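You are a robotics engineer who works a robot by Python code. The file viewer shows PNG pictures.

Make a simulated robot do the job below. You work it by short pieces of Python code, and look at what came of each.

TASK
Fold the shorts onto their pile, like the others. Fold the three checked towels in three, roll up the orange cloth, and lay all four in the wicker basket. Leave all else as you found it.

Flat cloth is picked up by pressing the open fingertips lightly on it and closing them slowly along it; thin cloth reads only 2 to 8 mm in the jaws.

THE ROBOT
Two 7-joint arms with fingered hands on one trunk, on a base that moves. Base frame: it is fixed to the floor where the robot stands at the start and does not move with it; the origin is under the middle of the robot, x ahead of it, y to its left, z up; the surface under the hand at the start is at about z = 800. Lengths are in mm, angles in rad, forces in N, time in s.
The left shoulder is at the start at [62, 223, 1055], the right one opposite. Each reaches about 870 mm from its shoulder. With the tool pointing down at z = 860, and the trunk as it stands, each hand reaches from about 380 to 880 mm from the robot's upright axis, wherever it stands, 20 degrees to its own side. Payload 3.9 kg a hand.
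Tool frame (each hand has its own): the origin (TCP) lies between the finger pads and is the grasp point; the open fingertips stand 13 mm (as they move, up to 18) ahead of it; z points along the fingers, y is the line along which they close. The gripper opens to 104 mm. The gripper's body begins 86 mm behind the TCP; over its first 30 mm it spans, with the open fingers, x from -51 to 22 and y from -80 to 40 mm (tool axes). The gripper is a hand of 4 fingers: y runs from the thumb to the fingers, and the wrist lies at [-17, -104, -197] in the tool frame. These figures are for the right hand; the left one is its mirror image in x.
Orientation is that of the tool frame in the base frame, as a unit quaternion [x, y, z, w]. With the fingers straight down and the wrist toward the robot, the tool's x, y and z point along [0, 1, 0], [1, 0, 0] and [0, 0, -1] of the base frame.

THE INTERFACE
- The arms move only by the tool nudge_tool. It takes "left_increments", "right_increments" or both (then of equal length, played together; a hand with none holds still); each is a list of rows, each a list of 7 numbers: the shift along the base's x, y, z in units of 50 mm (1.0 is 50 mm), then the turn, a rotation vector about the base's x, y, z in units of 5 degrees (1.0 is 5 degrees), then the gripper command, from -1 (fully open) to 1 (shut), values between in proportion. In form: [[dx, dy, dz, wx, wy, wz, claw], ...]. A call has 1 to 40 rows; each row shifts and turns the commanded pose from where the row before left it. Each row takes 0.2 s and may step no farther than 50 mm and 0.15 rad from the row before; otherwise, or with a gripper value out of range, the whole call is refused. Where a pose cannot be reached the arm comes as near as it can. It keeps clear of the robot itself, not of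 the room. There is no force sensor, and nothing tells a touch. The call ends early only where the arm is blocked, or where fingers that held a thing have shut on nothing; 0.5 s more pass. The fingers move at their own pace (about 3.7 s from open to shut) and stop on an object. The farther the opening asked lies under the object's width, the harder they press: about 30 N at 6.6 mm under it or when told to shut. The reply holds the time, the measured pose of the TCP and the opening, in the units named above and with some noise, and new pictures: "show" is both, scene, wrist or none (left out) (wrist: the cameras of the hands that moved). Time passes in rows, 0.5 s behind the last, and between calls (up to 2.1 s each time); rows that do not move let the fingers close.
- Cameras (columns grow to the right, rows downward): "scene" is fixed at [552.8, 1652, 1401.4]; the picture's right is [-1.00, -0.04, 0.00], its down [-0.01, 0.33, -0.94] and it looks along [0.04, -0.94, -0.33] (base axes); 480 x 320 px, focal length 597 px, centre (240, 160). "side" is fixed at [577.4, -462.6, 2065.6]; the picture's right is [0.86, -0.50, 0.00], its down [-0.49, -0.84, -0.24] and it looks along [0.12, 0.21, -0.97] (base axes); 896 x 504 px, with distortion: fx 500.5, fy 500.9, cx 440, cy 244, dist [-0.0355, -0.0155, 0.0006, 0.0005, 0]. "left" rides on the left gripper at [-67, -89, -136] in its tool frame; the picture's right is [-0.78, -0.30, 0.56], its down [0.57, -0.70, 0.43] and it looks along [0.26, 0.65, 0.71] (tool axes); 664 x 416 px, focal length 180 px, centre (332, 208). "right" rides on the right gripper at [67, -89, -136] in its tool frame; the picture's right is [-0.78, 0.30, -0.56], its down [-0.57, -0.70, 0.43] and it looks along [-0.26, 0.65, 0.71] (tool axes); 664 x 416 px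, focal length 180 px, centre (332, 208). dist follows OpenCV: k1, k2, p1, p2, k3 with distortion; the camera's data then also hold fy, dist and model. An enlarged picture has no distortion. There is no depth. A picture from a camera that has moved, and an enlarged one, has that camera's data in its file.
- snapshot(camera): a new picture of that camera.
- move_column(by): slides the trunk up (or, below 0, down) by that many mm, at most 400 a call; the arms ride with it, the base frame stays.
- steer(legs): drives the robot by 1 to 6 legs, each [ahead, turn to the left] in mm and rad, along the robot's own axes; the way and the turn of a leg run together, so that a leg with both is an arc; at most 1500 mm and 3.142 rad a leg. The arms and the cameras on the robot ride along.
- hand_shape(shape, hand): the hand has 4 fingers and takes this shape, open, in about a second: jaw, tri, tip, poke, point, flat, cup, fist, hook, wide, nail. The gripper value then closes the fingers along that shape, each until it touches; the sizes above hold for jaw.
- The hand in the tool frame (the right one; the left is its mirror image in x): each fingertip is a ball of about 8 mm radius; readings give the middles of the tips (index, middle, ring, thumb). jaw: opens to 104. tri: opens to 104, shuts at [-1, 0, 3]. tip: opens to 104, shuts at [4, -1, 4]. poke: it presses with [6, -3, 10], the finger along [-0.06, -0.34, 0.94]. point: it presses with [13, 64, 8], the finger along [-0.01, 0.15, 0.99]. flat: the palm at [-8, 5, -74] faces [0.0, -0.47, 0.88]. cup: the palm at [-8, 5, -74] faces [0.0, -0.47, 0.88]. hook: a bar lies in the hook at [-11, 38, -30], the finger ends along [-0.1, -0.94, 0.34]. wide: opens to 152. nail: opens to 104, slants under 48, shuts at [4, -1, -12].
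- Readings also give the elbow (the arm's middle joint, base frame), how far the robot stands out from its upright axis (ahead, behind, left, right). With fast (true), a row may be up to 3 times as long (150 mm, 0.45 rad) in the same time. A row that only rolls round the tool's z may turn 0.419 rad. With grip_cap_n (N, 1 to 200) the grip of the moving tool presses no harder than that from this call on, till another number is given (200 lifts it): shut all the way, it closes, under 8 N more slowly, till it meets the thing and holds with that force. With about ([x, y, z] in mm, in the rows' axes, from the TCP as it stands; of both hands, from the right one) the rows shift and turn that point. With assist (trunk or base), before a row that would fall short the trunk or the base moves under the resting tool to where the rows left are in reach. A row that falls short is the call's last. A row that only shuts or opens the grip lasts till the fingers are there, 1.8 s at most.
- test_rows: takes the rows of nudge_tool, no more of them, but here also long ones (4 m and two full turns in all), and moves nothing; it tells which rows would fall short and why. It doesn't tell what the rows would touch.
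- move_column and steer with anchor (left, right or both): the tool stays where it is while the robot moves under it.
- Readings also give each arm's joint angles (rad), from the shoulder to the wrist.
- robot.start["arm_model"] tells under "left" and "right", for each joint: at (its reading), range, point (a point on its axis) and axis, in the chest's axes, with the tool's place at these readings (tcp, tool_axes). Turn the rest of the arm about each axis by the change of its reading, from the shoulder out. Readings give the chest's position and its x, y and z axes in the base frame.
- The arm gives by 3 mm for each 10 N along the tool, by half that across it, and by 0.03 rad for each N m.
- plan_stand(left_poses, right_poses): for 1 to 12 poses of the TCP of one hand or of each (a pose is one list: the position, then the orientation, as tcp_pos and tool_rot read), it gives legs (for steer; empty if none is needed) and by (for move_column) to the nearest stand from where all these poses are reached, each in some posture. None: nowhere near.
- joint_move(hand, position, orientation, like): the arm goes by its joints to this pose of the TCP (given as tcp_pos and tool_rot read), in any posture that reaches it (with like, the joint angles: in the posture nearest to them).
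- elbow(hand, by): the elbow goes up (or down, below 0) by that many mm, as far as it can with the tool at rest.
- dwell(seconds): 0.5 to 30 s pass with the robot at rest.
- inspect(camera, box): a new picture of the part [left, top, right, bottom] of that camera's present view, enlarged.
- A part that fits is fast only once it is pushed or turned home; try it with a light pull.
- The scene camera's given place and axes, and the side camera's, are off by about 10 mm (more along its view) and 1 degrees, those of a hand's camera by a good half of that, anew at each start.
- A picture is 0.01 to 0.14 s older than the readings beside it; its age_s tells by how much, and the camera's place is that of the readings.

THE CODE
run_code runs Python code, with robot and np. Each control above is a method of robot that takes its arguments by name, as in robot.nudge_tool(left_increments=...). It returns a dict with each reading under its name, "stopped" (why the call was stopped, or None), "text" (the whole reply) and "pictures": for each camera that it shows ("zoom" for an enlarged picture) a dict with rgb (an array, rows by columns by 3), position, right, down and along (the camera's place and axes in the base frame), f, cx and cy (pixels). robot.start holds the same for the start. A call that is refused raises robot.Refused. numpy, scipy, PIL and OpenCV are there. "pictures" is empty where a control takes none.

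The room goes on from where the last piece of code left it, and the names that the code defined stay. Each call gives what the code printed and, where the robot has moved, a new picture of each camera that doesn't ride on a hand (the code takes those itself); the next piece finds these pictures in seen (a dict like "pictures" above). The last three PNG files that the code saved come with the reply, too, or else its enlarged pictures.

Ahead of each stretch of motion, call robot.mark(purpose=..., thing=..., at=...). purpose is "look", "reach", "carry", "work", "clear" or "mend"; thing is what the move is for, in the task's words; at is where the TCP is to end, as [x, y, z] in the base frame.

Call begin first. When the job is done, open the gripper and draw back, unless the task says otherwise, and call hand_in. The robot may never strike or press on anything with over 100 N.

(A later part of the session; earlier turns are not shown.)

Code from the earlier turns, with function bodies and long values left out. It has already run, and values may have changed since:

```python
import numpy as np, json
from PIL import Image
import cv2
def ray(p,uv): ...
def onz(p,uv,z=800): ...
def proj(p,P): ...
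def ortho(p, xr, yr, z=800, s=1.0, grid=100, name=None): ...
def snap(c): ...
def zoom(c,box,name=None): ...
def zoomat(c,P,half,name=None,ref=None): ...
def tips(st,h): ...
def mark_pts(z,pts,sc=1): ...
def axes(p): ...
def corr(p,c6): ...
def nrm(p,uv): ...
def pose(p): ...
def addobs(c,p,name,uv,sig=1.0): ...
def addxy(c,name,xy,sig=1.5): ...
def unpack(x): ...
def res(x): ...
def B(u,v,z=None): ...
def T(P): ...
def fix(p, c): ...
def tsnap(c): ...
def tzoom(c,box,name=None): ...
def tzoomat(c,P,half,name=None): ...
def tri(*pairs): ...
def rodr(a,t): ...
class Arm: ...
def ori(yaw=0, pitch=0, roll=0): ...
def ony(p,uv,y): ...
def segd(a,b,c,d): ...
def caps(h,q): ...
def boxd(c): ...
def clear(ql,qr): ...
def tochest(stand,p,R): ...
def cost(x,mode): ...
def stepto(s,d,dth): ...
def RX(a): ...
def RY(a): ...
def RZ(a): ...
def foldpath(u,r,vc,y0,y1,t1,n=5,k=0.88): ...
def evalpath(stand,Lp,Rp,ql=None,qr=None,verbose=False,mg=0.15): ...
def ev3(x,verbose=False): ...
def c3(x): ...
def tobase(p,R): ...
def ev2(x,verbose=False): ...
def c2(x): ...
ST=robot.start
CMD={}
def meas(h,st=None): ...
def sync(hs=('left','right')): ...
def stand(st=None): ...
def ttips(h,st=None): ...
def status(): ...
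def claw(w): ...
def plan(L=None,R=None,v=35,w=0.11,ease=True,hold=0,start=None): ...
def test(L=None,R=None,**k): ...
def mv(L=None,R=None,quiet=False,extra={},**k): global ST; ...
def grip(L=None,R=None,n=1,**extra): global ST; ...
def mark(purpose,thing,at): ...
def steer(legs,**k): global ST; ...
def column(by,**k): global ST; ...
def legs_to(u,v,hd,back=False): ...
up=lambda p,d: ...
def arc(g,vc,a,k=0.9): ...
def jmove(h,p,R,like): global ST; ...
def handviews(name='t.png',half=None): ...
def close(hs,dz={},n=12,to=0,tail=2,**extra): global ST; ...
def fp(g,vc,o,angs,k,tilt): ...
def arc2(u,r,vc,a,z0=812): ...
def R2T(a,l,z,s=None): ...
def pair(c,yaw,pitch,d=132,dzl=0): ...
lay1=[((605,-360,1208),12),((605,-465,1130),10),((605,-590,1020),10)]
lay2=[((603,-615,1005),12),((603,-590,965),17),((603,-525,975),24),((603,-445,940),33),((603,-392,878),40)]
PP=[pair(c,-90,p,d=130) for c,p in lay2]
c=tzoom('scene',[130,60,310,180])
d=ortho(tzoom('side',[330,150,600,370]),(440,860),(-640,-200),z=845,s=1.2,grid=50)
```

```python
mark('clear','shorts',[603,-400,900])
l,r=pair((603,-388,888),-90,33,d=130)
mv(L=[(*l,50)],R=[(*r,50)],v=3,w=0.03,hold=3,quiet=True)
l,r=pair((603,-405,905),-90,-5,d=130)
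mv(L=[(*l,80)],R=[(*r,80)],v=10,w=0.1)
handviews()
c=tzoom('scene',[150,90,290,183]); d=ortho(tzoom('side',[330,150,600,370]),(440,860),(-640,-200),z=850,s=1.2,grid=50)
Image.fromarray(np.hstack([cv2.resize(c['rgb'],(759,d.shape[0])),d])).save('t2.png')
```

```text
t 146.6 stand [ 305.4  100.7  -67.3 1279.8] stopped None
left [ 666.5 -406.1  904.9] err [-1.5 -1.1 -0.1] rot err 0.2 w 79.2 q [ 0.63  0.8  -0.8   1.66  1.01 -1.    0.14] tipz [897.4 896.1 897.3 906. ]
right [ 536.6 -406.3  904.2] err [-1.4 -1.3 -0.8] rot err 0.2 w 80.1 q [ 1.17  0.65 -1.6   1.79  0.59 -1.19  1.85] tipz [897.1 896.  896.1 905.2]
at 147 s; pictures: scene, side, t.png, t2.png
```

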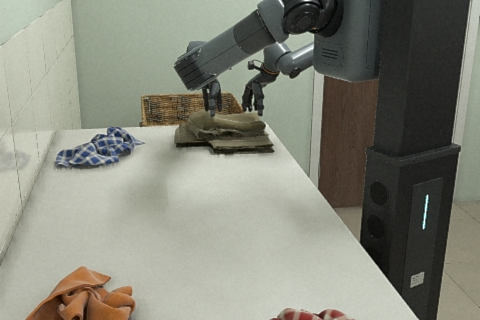

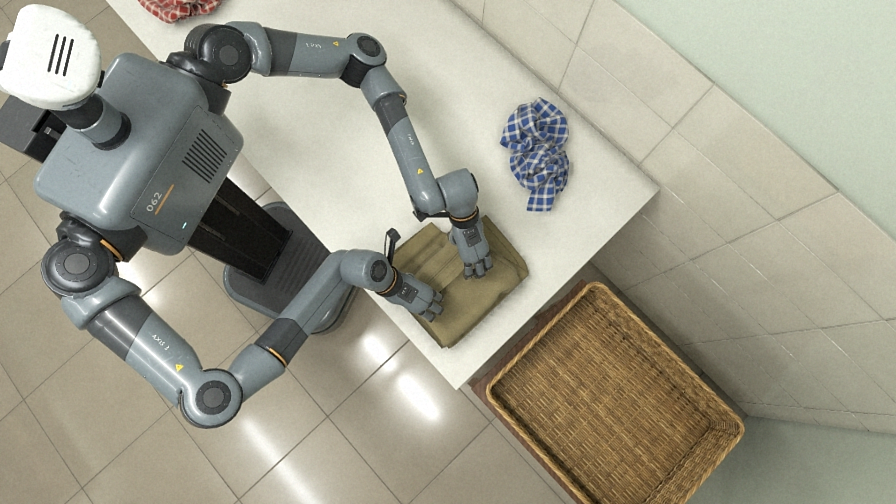

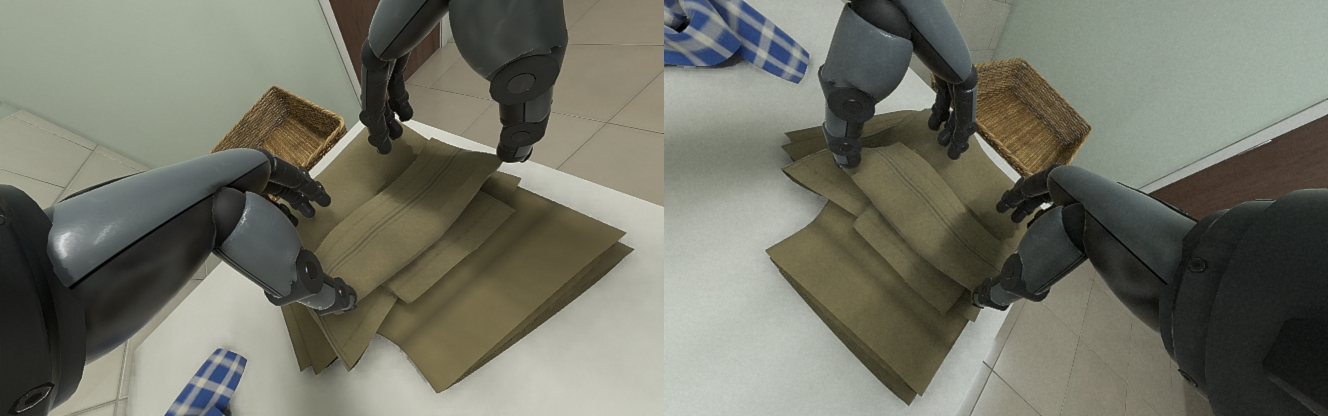

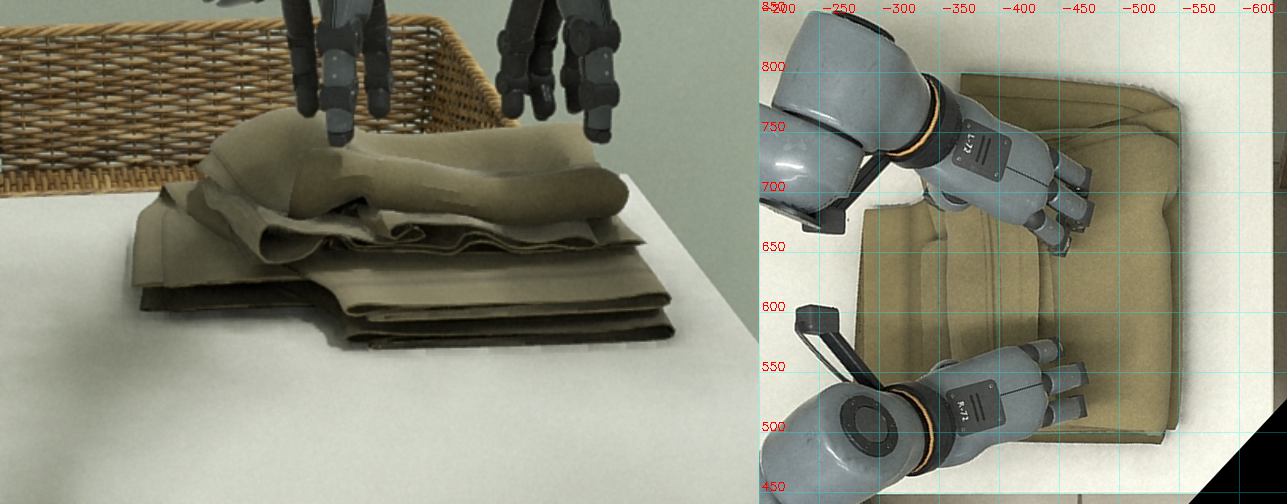

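```python
a=tzoomat('left',[600,-420,855],130); b=tzoomat('right',[600,-420,855],130); c=tzoom('side',[380,220,540,340])
ims=[]
for z in (840,850,860):
    ims.append(np.hstack([ortho(p,(490,720),(-520,-320),z=z,s=1.6,grid=50) for p in (a,b,c)]))
Image.fromarray(np.vstack(ims)).save('t.png')
```

```text
at 147 s; pictures: t.png
```

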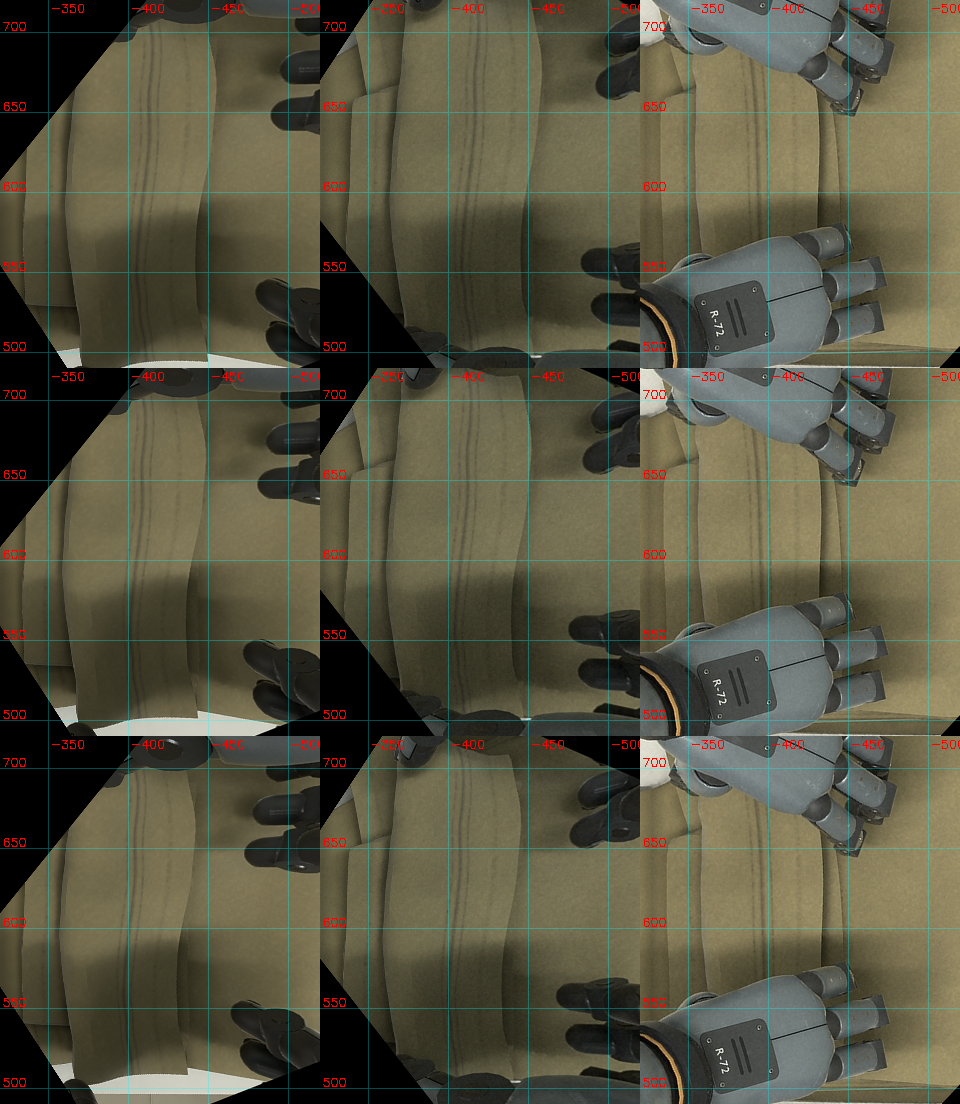

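```python
cs=[((603,-423,895),-22),((603,-424,875),-25),((603,-330,874),-25)]
PP=[pair(c,-90,p,d=120,dzl=9) for c,p in cs]
cs2=[((603,-245,872),-25),((603,-215,915),-20)]
PP2=[pair(c,-90,p,d=120,dzl=7) for c,p in cs2]
test(L=[p[0] for p in PP+PP2],R=[p[1] for p in PP+PP2],v=15)
```

```text
21 rows: every row is in reach
left fingertips at the last pose, as now bent (base frame): [[679.0, -108.0, 903.0], [701.0, -109.0, 900.0], [724.0, -109.0, 899.0], [695.0, -18.0, 935.0]]
right fingertips at the last pose, as now bent (base frame): [[607.0, -125.0, 896.0], [588.0, -135.0, 893.0], [567.0, -146.0, 893.0], [554.0, -50.0, 927.0]]
at 147 s; pictures: scene, side
```

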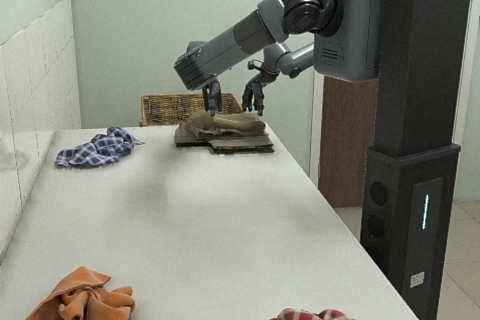

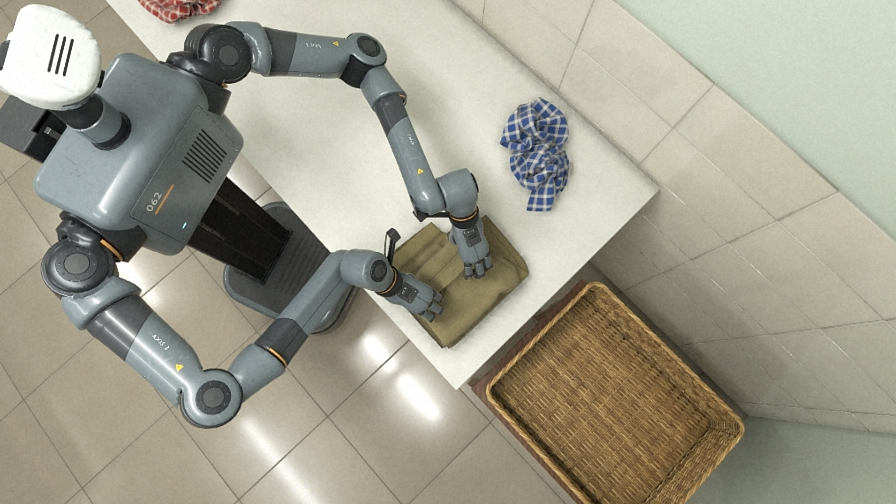

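```python
mark('work','shorts',[603,-245,872])
mv(L=[p[0] for p in PP],R=[p[1] for p in PP],v=15)
handviews()
def pileview(z=850):
    c=tzoom('scene',[150,90,290,183]); d=ortho(tzoom('side',[330,150,600,370]),(440,860),(-640,-200),z=z,s=1.2,grid=50)
    Image.fromarray(np.hstack([cv2.resize(c['rgb'],(759,d.shape[0])),d])).save('t2.png')
pileview()
```

```text
t 149.4 stand [ 305.2  100.7  -67.3 1279.2] stopped None
left [ 661.7 -330.8  882.7] err [-1.3 -0.8 -0.3] rot err 0.2 w 79.5 q [ 0.65  0.82 -0.84  1.68  1.16 -1.29  0.19] tipz [861.5 858.2 858.  899.6]
right [ 541.2 -331.5  873.3] err [-1.8 -1.5 -0.7] rot err 0.4 w 80.6 q [ 1.12  0.62 -1.55  1.79  0.9  -1.11  1.77] tipz [852.4 849.2 847.4 890. ]
at 149 s; pictures: scene, side, t.png, t2.png
```

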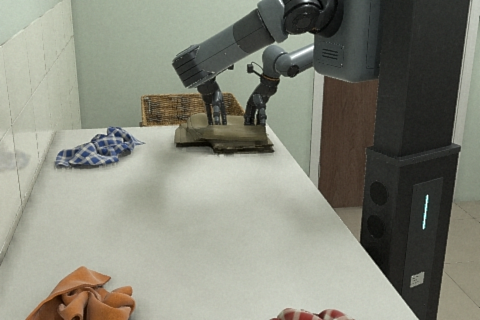

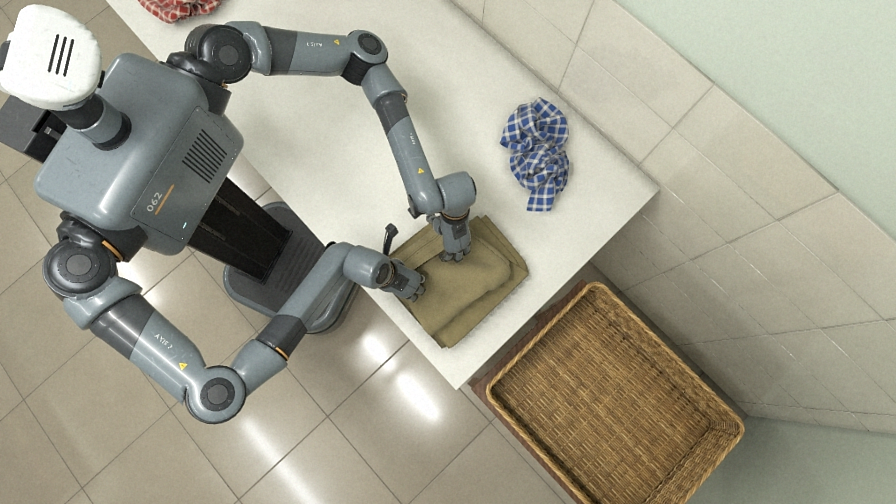

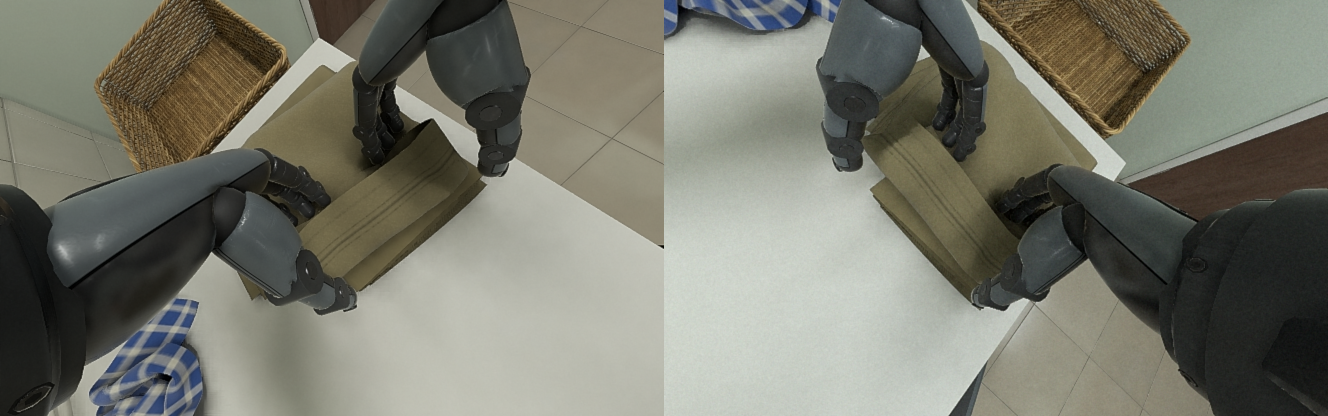

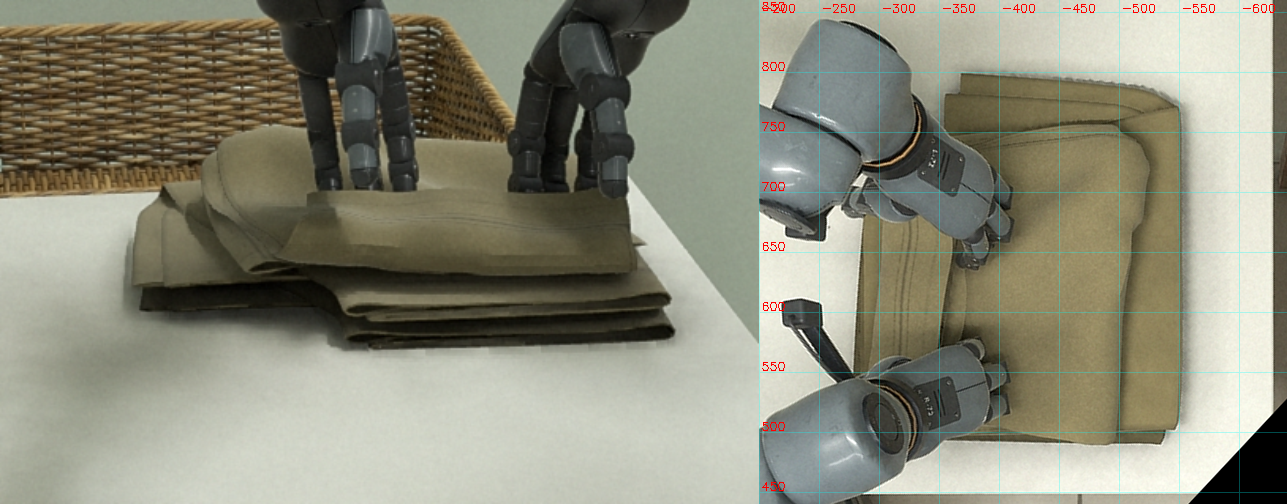

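```python
a=tzoomat('left',ttips('right')[1],70); b=tzoomat('right',ttips('left')[1],70)
c=tzoomat('left',ttips('left')[0],70); d=tzoomat('right',ttips('right')[0],70)
Image.fromarray(np.vstack([np.hstack([a['rgb'],b['rgb']]),np.hstack([c['rgb'],d['rgb']])])).save('t.png')
print(ttips('left'),ttips('right'))
```

```text
[[ 638.034 -368.43   861.514]
 [ 660.029 -372.975  858.156]
 [ 681.455 -379.977  857.994]
 [ 674.114 -287.018  899.641]] [[ 564.205 -368.887  852.447]
 [ 542.061 -374.739  849.175]
 [ 521.105 -380.143  847.432]
 [ 528.836 -287.456  890.044]]
at 149 s; pictures: t.png
```

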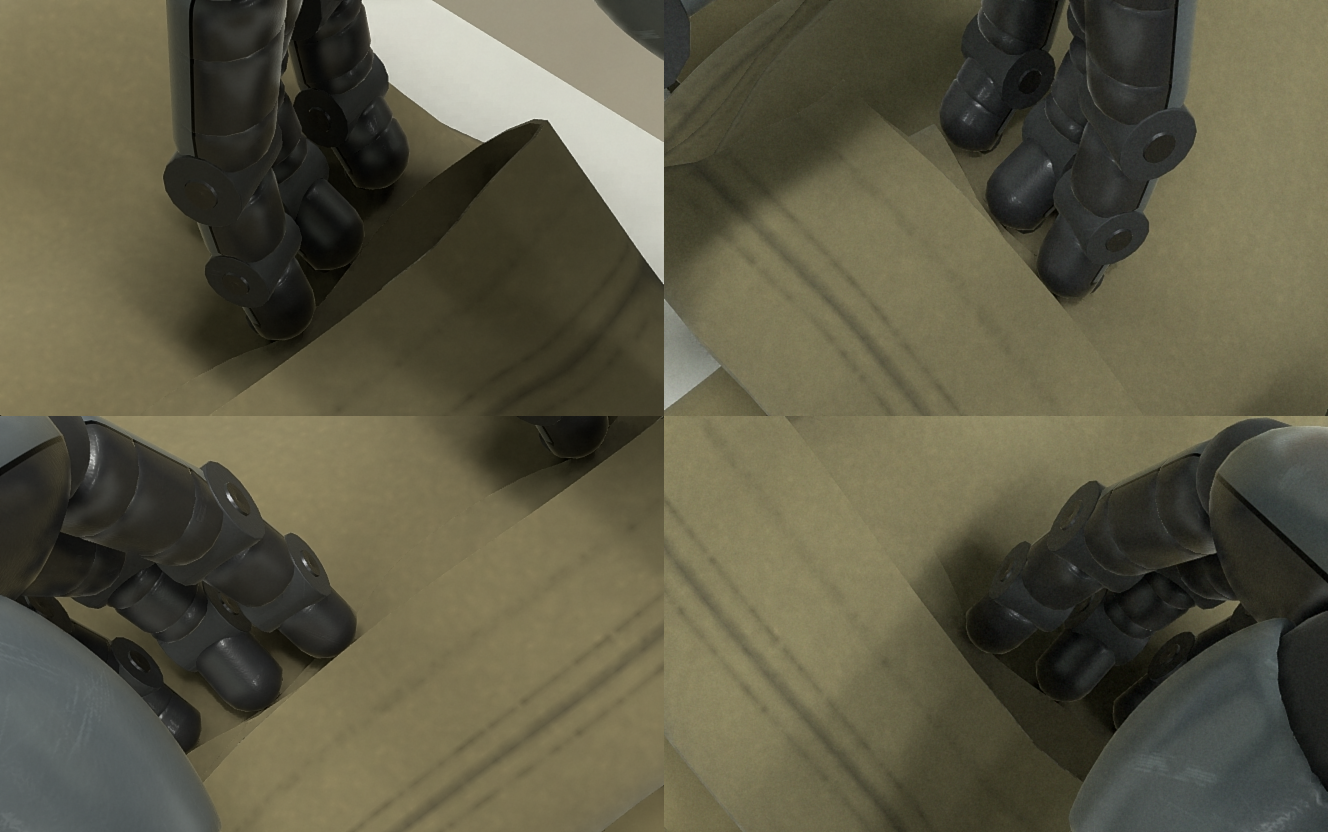

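```python
def pair2(c,yaw,pitch,d=195,dzl=0,toe=8,roll=4):
    G=RZ(yaw); c=np.array(c,float)
    return (c+G.apply([0,d/2,dzl]),G*RY(-pitch)*ori(-toe,0,-roll)),(c+G.apply([0,-d/2,0]),G*RY(-pitch)*ori(toe,0,roll))
mark('mend','shorts',[628,-470,846])
P1=pair((603,-345,900),-90,-25,d=124,dzl=9); P2=pair2((626,-465,905),-90,-5,d=190,dzl=4)
mv(L=[P1[0],(*P2[0],90)],R=[P1[1],(*P2[1],90)],v=25)
handviews(); pileview(855)
print(ttips('left'),ttips('right'))
```

```text
t 151.8 stand [ 305.1  100.6  -67.3 1280.3] stopped None
left [ 719.3 -466.4  908.7] err [-1.7 -1.4 -0.3] rot err 0.1 w 89.3 q [ 0.79  0.68 -0.8   1.32  1.06 -0.98  0.09] tipz [901.2 898.8 899.6 911.1]
right [ 529.1 -466.7  904. ] err [-1.9 -1.7 -1. ] rot err 0.2 w 89.9 q [ 1.19  0.63 -1.57  1.63  0.67 -1.16  1.83] tipz [896.2 895.4 897.  905.7]
[[ 699.517 -516.851  901.184]
 [ 722.655 -519.485  898.8  ]
 [ 746.169 -522.05   899.619]
 [ 726.124 -412.898  911.074]] [[ 548.303 -516.203  896.237]
 [ 525.518 -518.694  895.444]
 [ 502.659 -522.92   896.996]
 [ 522.666 -412.867  905.655]]
at 152 s; pictures: scene, side, t.png, t2.png
```

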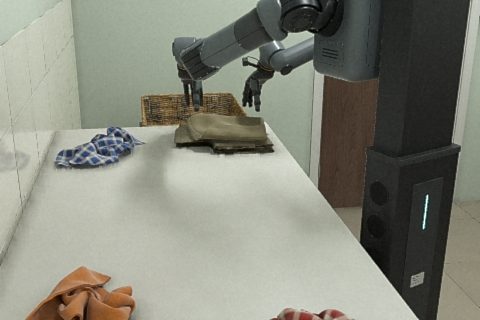

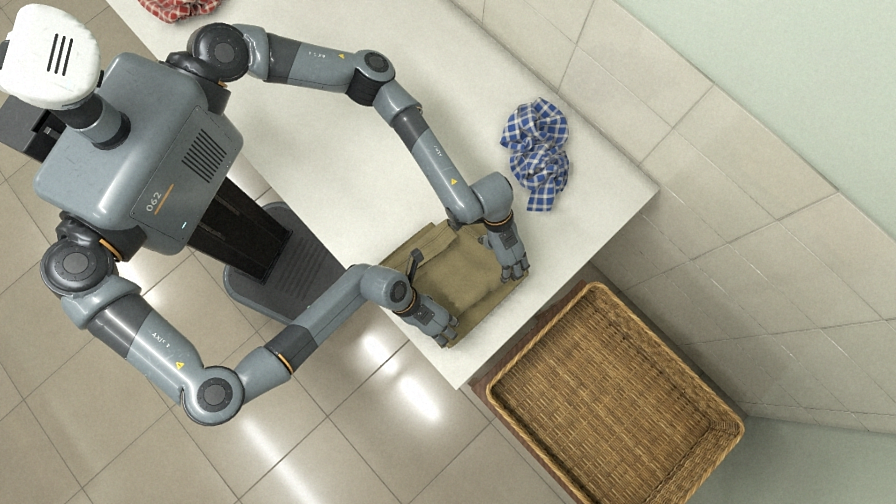

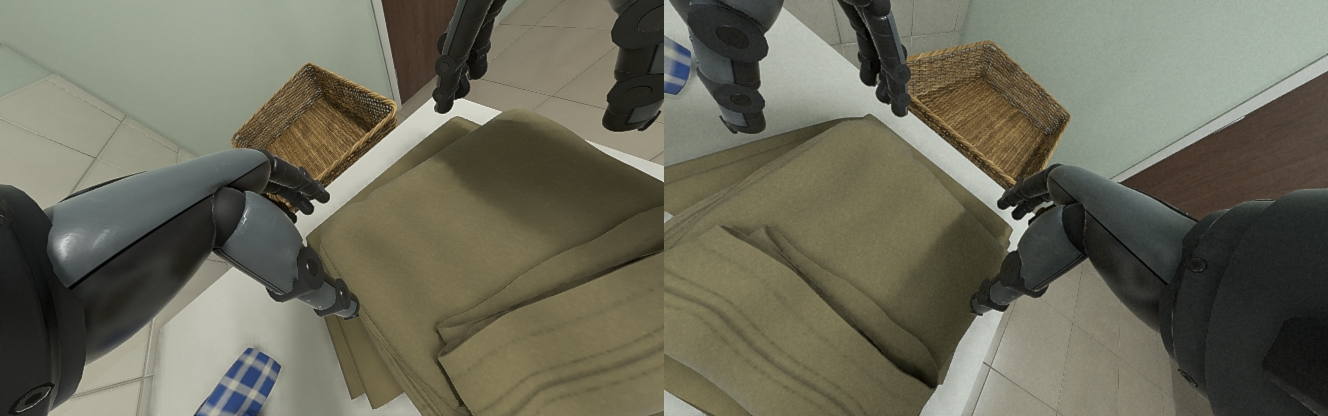

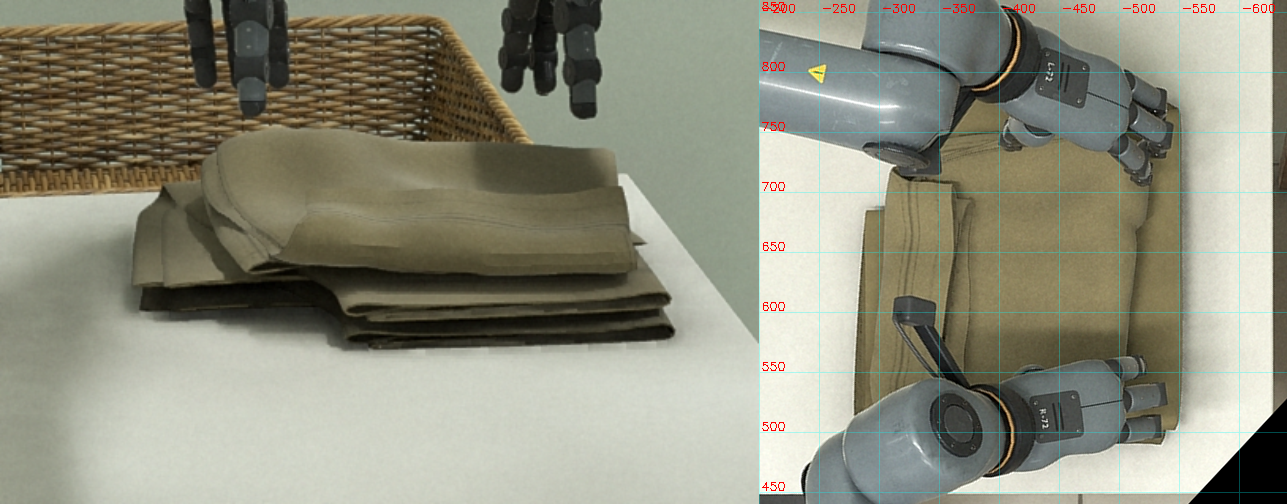

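```python
l=pair2((626,-465,905),-90,-4)[0][1]; r=pair2((626,-465,905),-90,-1)[1][1]
mv(L=[([718,-484,885],l),([718,-484,843],)],R=[([534,-464,885],r),([534,-464,842],)],v=14)
handviews(); pileview(855)
```

```text
t 153.7 stand [ 304.1  101.8  -67.3 1280.8] stopped None
left [ 715.7 -484.9  844. ] err [-2.3 -0.9  1. ] rot err 0.4 w 89.3 q [ 0.82  0.52 -0.84  1.03  1.06 -0.83 -0.04] tipz [837.1 834.8 835.7 845.7]
right [ 533.1 -466.   846.5] err [-0.9 -2.   4.5] rot err 0.5 w 91.0 q [ 1.12  0.53 -1.66  1.48  0.52 -1.09  1.92] tipz [842.  840.8 843.  844.9]
at 154 s; pictures: scene, side, t.png, t2.png
```

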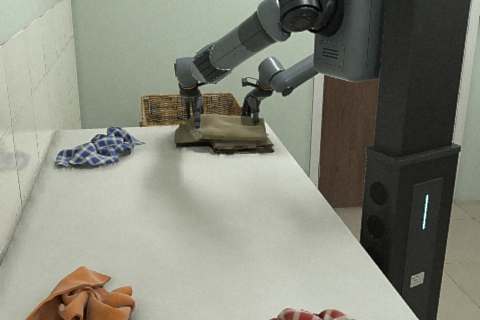

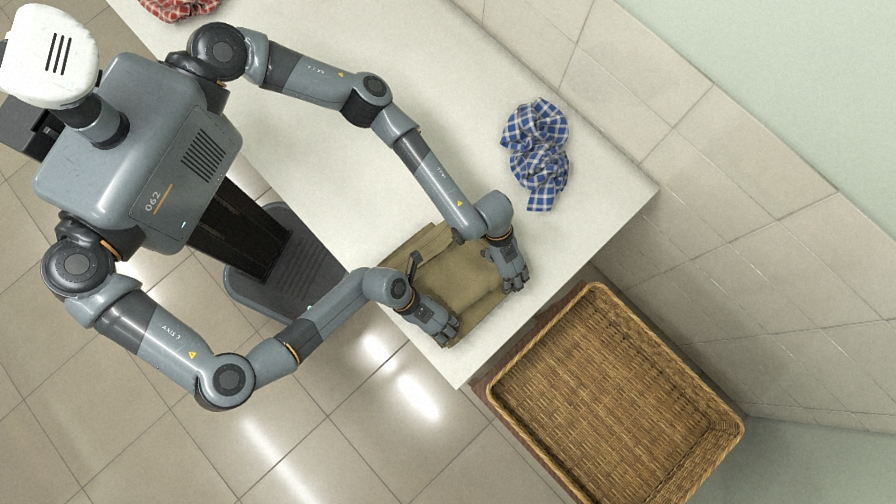

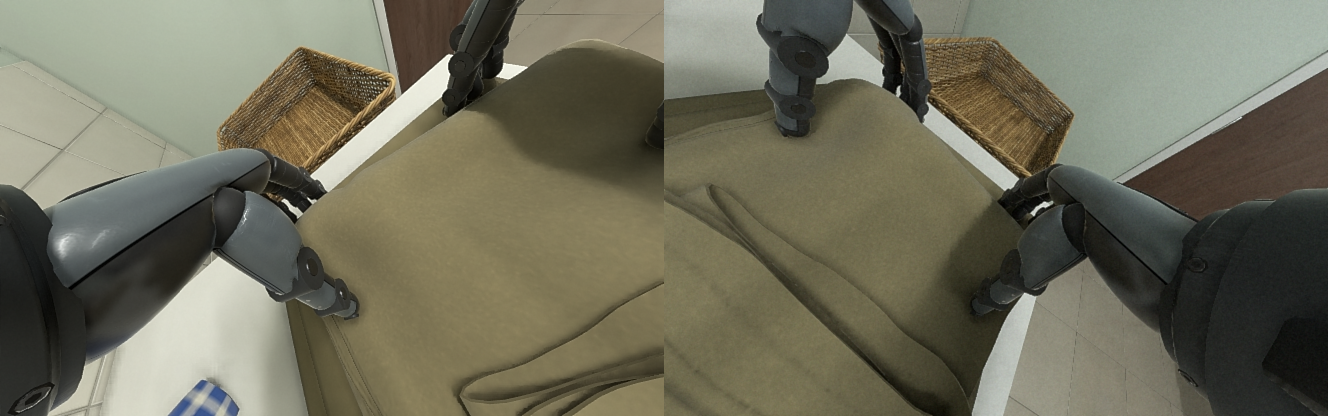

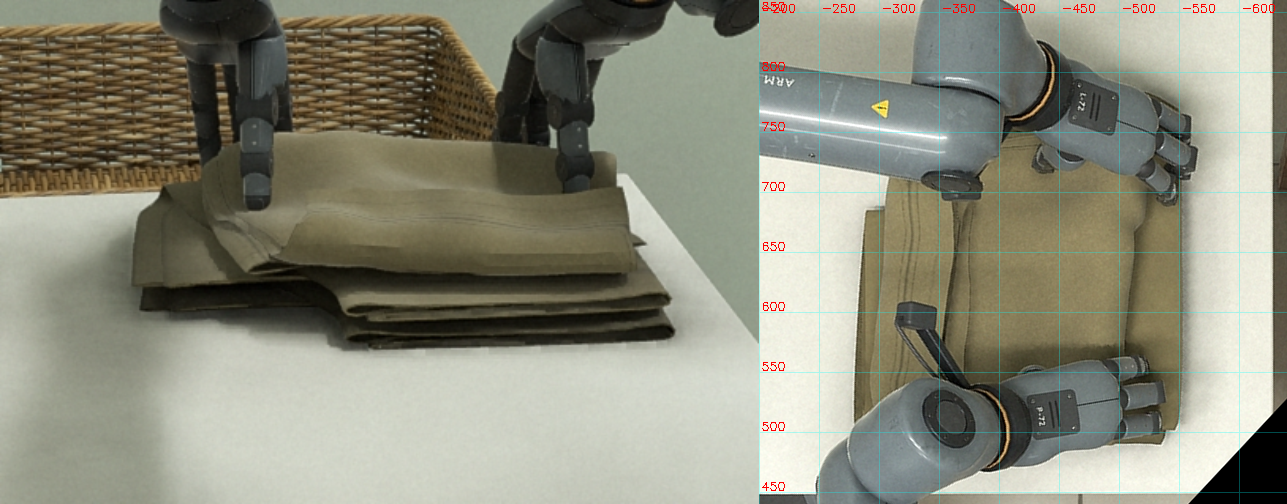

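```python
close(['left','right'],{'left':-3,'right':1},n=16)
print(ST['left_fingertips'],ST['right_fingertips'])
handviews(); pileview(855)
```

```text
t 162.6 stand [ 303.8  103.7  -67.3 1280.6] stopped None
left [ 715.5 -485.1  845. ] err [-2.5 -1.1  5. ] rot err 0.3 w 10.6 q [ 0.82  0.52 -0.84  1.03  1.06 -0.83 -0.04] tipz [840.6 839.6 840.6 845.3]
right [ 533.5 -464.   848.3] err [-0.5  0.   5.3] rot err 0.5 w 14.3 q [ 1.12  0.53 -1.65  1.48  0.5  -1.1   1.92] tipz [845.9 843.  845.5 847.9]
[[-8.5, 13.7, 4.1], [11.1, 14.5, 3.6], [30.0, 9.8, 1.5], [-1.0, -6.0, 0.2]] [[7.7, 13.8, 2.8], [-11.4, 15.3, 4.2], [-30.8, 12.2, 0.1], [-0.3, -9.8, 0.5]]
at 163 s; pictures: scene, side, t.png, t2.png
```

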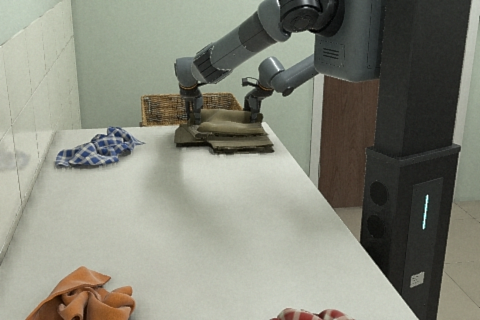

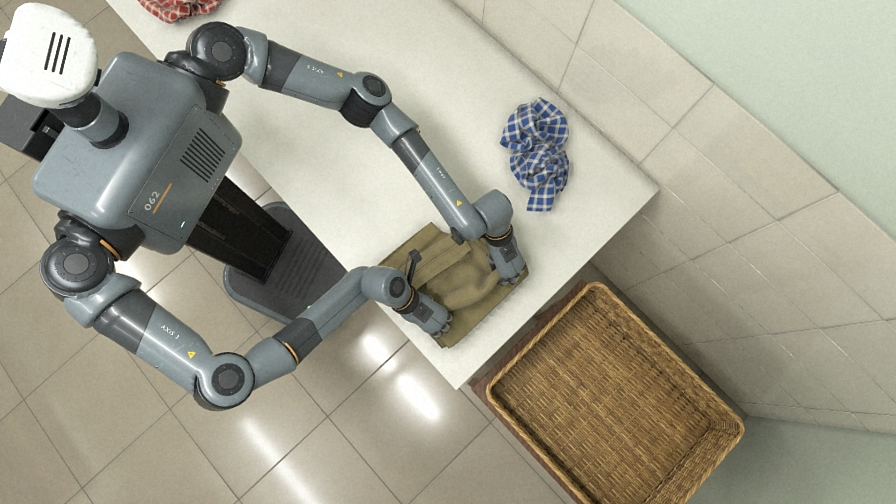

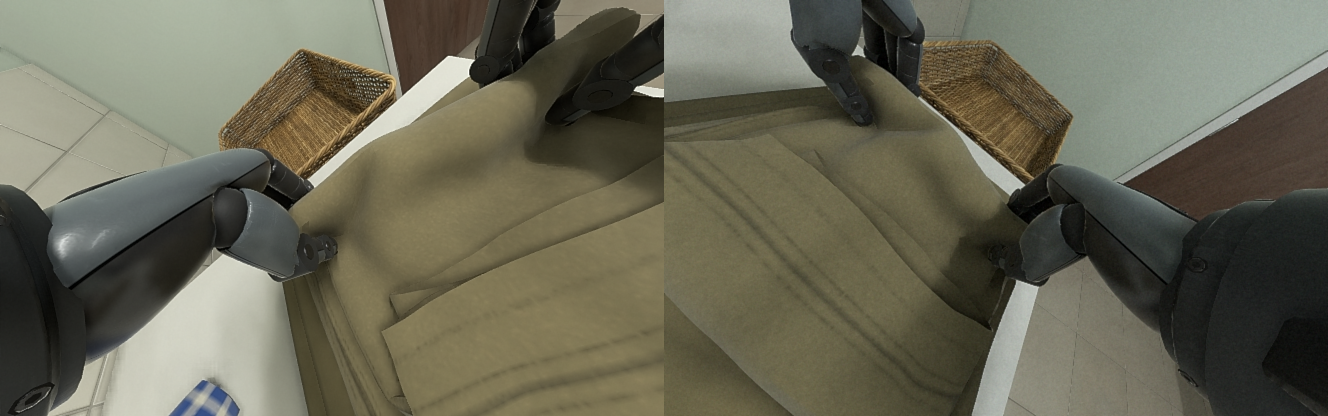

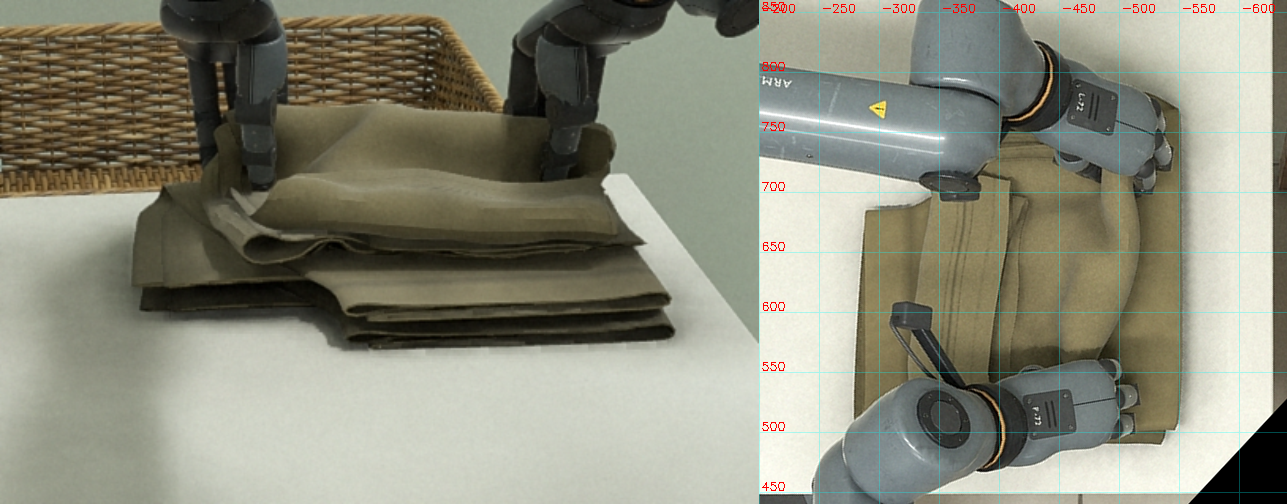

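```python
lo_,ro_=CMD['left'][1],CMD['right'][1]
mark('mend','shorts',[630,-300,1120])
mv(L=[([722,-470,900],),([730,-400,1020],),([736,-310,1115],)],R=[([533,-455,900],),([532,-395,1020],),([532,-310,1115],)],v=28)
handviews()
c=tzoom('scene',[130,50,310,170]); d=tzoom('side',[330,150,600,370])
Image.fromarray(np.hstack([cv2.resize(c['rgb'],(759,506)),d['rgb']])).save('t2.png')
```

```text
t 165.9 stand [ 305.6  100.4  -67.3 1279. ] stopped None
left [ 730.6 -310.5 1112.5] err [-5.4 -0.5 -2.5] rot err 0.4 w 10.1 q [ 0.53  1.28 -0.35  2.12  1.39 -1.25  0.3 ] tipz [1108.  1107.7 1109.7 1113. ]
right [ 532.5 -311.6 1113.9] err [ 0.5 -1.6 -1.1] rot err 0.3 w 10.4 q [ 1.46  0.7  -1.32  2.23  0.95 -1.75  2.06] tipz [1110.7 1108.7 1113.4 1113.7]
at 167 s; pictures: scene, side, t.png, t2.png
```

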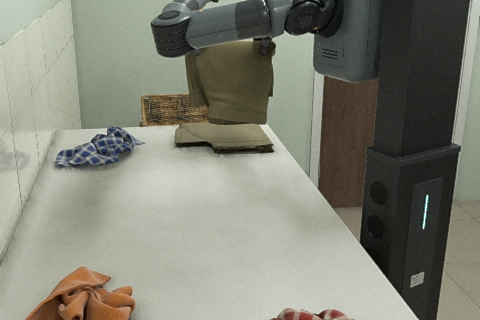

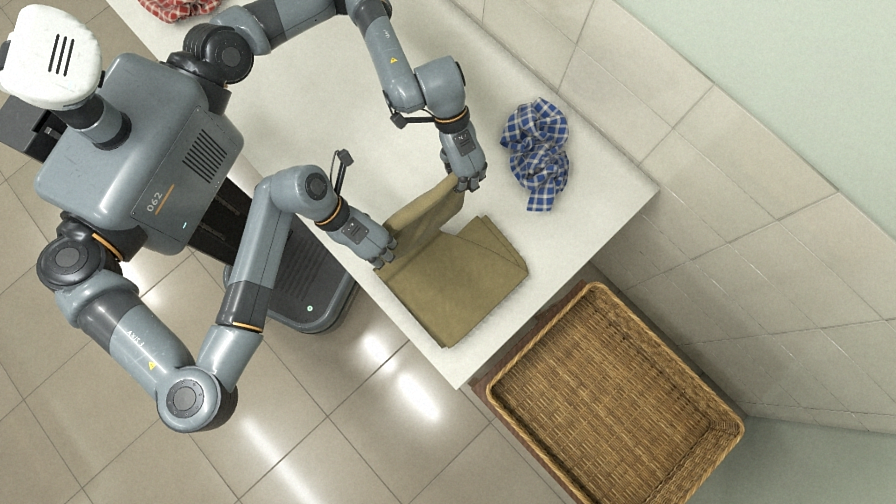

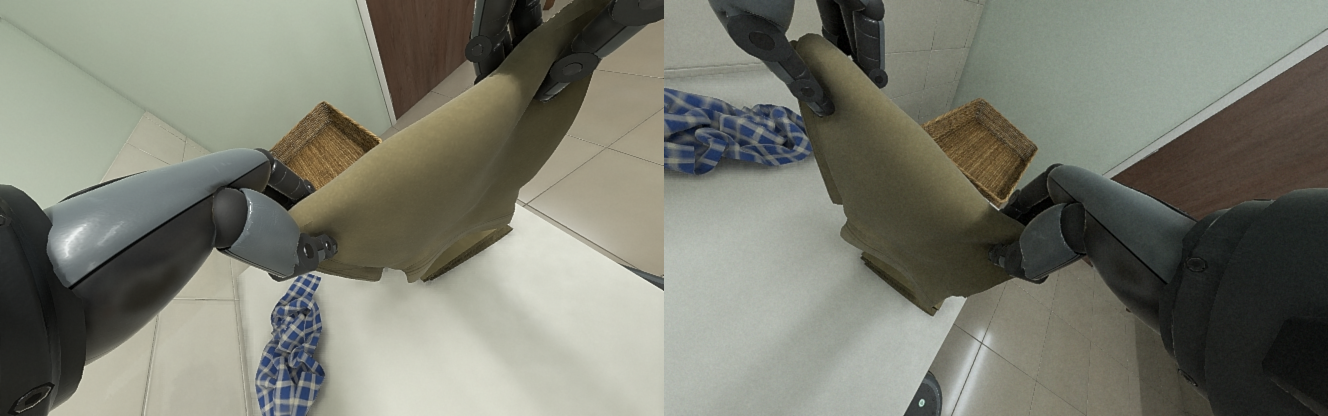

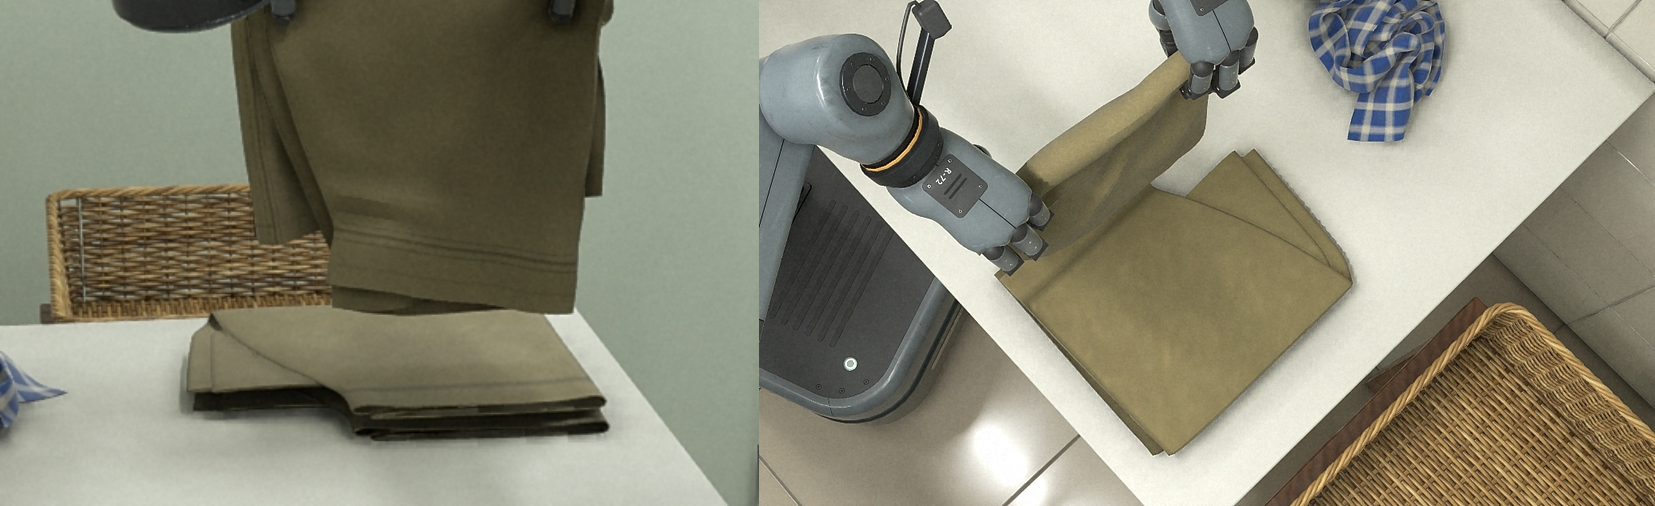

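```python
def tl(p): return RX(p)  # fingertips point to +v for p>0
pts_=[(-278,1082,0),(-292,1052,3),(-370,985,15),(-455,912,30),(-508,866,42)]
Lp=[([734,v,z+2],tl(p)*lo_) for v,z,p in pts_]; Rp=[([535,v,z],tl(p)*ro_) for v,z,p in pts_]
test(L=Lp,R=Rp,v=22)
```

```text
19 rows: left hand would fall short: row 15, 16, 17, 18, 19 (row 15: the arm is stretched; short by 9.0 mm and 0.017 rad; no clear posture reaches the last pose from here; it does with the base 200.0 mm ahead and 0.0 to the left; with assist the robot looks for a place from which the rows are in reach)
right hand would fall short: row 19 (row 19: the arm is stretched; short by 6.0 mm and 0.017 rad; the last pose is in reach with the trunk moved by -50.0 mm; with assist the robot looks for a place from which the rows are in reach)
left fingertips at the last pose, as now bent (base frame): [[819.0, -344.0, 855.0], [838.0, -342.0, 853.0], [857.0, -336.0, 856.0], [826.0, -332.0, 871.0]]
right fingertips at the last pose, as now bent (base frame): [[644.0, -384.0, 854.0], [626.0, -389.0, 851.0], [607.0, -395.0, 854.0], [630.0, -372.0, 870.0]]
at 168 s; pictures: scene, side
```

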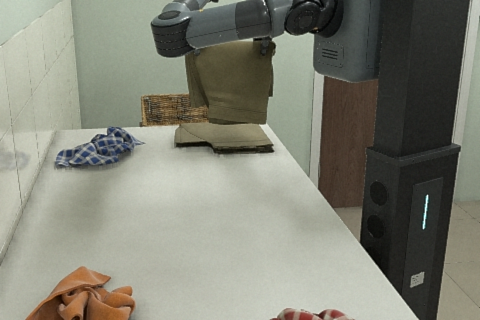

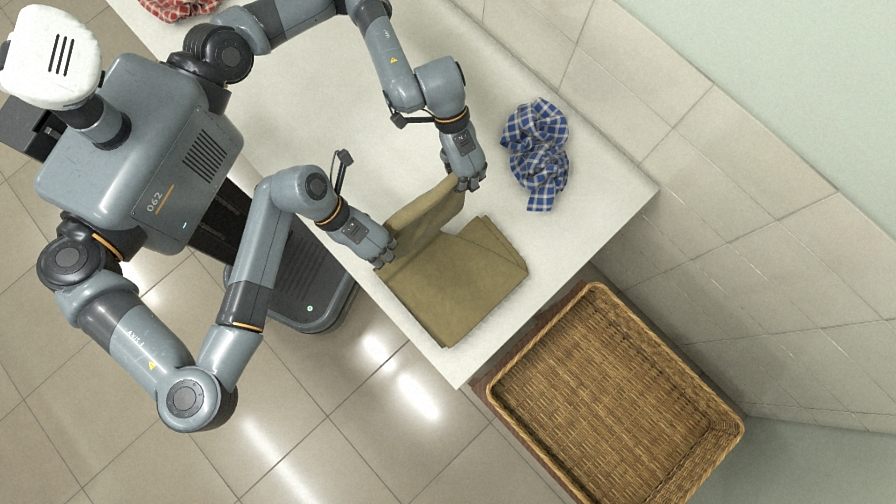

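```python
qL=np.array(ST['left_joint angles']);qR=np.array(ST['right_joint angles']); s=stand()
for z,adv in ((1130,0),(1130,60),(1150,90)):
  for pe in (22,32):
    pts_=[(-278,1082,0),(-370,985,pe*.4),(-455,912,pe*.7),(-508,862,pe),(-545,880,pe),(-540,930,pe/2)]
    Lp=[(np.array([734,v,zz+2]),tl(p)*lo_) for v,zz,p in pts_]; Rp=[(np.array([535,v,zz]),tl(p)*ro_) for v,zz,p in pts_]
    o=evalpath(stepto((s[0],s[1],s[2],z),adv,0),Lp,Rp,qL,qR,mg=0.05); print(z,adv,pe,np.round(o[:,0]),np.round(o[:,1]),np.round(o[:,3].min()),np.round(o[:,4].min(),2))
```

```text
1130 0 22 [ 0.  0.  0. 11. 35.  0.] [0. 0. 0. 1. 0. 0.] 114.0 0.44
1130 0 32 [ 0.  0.  0. 37. 63. 21.] [0. 0. 0. 0. 0. 0.] 114.0 0.37
1130 60 22 [1. 0. 0. 0. 0. 0.] [0. 0. 0. 1. 0. 0.] 54.0 0.82
1130 60 32 [ 1.  0.  0.  0. 16.  0.] [0. 0. 0. 0. 0. 0.] 54.0 0.47
1150 90 22 [0. 0. 0. 0. 0. 1.] [0. 0. 0. 1. 0. 0.] 24.0 1.08
1150 90 32 [0. 0. 0. 0. 0. 0.] [0. 0. 0. 0. 0. 1.] 24.0 0.67
at 168 s; pictures: none, as the robot has not moved
```

```python
c0=dict(CMD)
column(-150,anchor='both')
steer([(55,0)],anchor='both')
pts_=[(-280,1082,0),(-294,1052,3),(-370,985,10),(-455,912,19),(-508,862,26)]
Lp=[([733,v,z+2],tl(p)*lo_) for v,z,p in pts_]; Rp=[([535,v,z],tl(p)*ro_) for v,z,p in pts_]
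r=test(L=Lp,R=Rp,v=22)
if 'every row' in r['text']:
    mark('carry','shorts',[634,-508,862])
    mv(L=Lp,R=Rp,v=22); pileview(845); handviews()
```

```text
t 170.9 stand [ 305.5  100.4  -67.3 1130.6] stopped None
left [ 731.7 -311.5 1113.5] err [0. 0. 0.] rot err 0.0 w 10.1 q [ 0.89  1.29 -0.28  1.99  1.61 -1.55  0.34] tipz [1108.9 1108.6 1110.7 1114. ]
right [ 532.6 -311.4 1114.3] err [0. 0. 0.] rot err 0.0 w 10.4 q [ 1.66  0.72 -1.02  2.13  1.28 -1.92  1.93] tipz [1111.1 1109.1 1113.8 1114.1]
t 172.9 stand [ 326.4   49.9  -67.3 1130.7] stopped None
left [ 731.4 -310.4 1113.3] err [0. 0. 0.] rot err 0.0 w 10.1 q [ 0.69  1.41 -0.08  2.18  1.72 -1.52  0.4 ] tipz [1108.6 1108.4 1110.5 1113.8]
right [ 532.7 -310.8 1114.4] err [0. 0. 0.] rot err 0.0 w 10.4 q [ 1.66  0.7  -0.97  2.27  1.37 -2.    2.08] tipz [1111.2 1109.2 1113.8 1114.2]
19 rows: every row is in reach
left fingertips at the last pose, as now bent (base frame): [[820.0, -346.0, 854.0], [839.0, -344.0, 852.0], [857.0, -338.0, 855.0], [826.0, -330.0, 866.0]]
right fingertips at the last pose, as now bent (base frame): [[646.0, -385.0, 853.0], [628.0, -391.0, 851.0], [609.0, -395.0, 855.0], [631.0, -369.0, 865.0]]
t 177.4 stand [ 326.1   49.5  -67.3 1129.5] stopped None
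left [ 732.3 -508.7  863.2] err [-0.7 -0.7 -0.8] rot err 0.1 w 9.8 q [ 1.19  0.56 -0.87  0.96  1.3  -1.52  0.06] tipz [853.3 852.8 855.1 866.1]
right [ 535.6 -506.9  863.1] err [0.6 1.1 1.1] rot err 0.3 w 9.5 q [ 1.38  0.78 -1.4   1.66  1.36 -1.24  1.5 ] tipz [855.4 854.  856.5 865.9]
at 177 s; pictures: scene, side, t2.png, t.png
```

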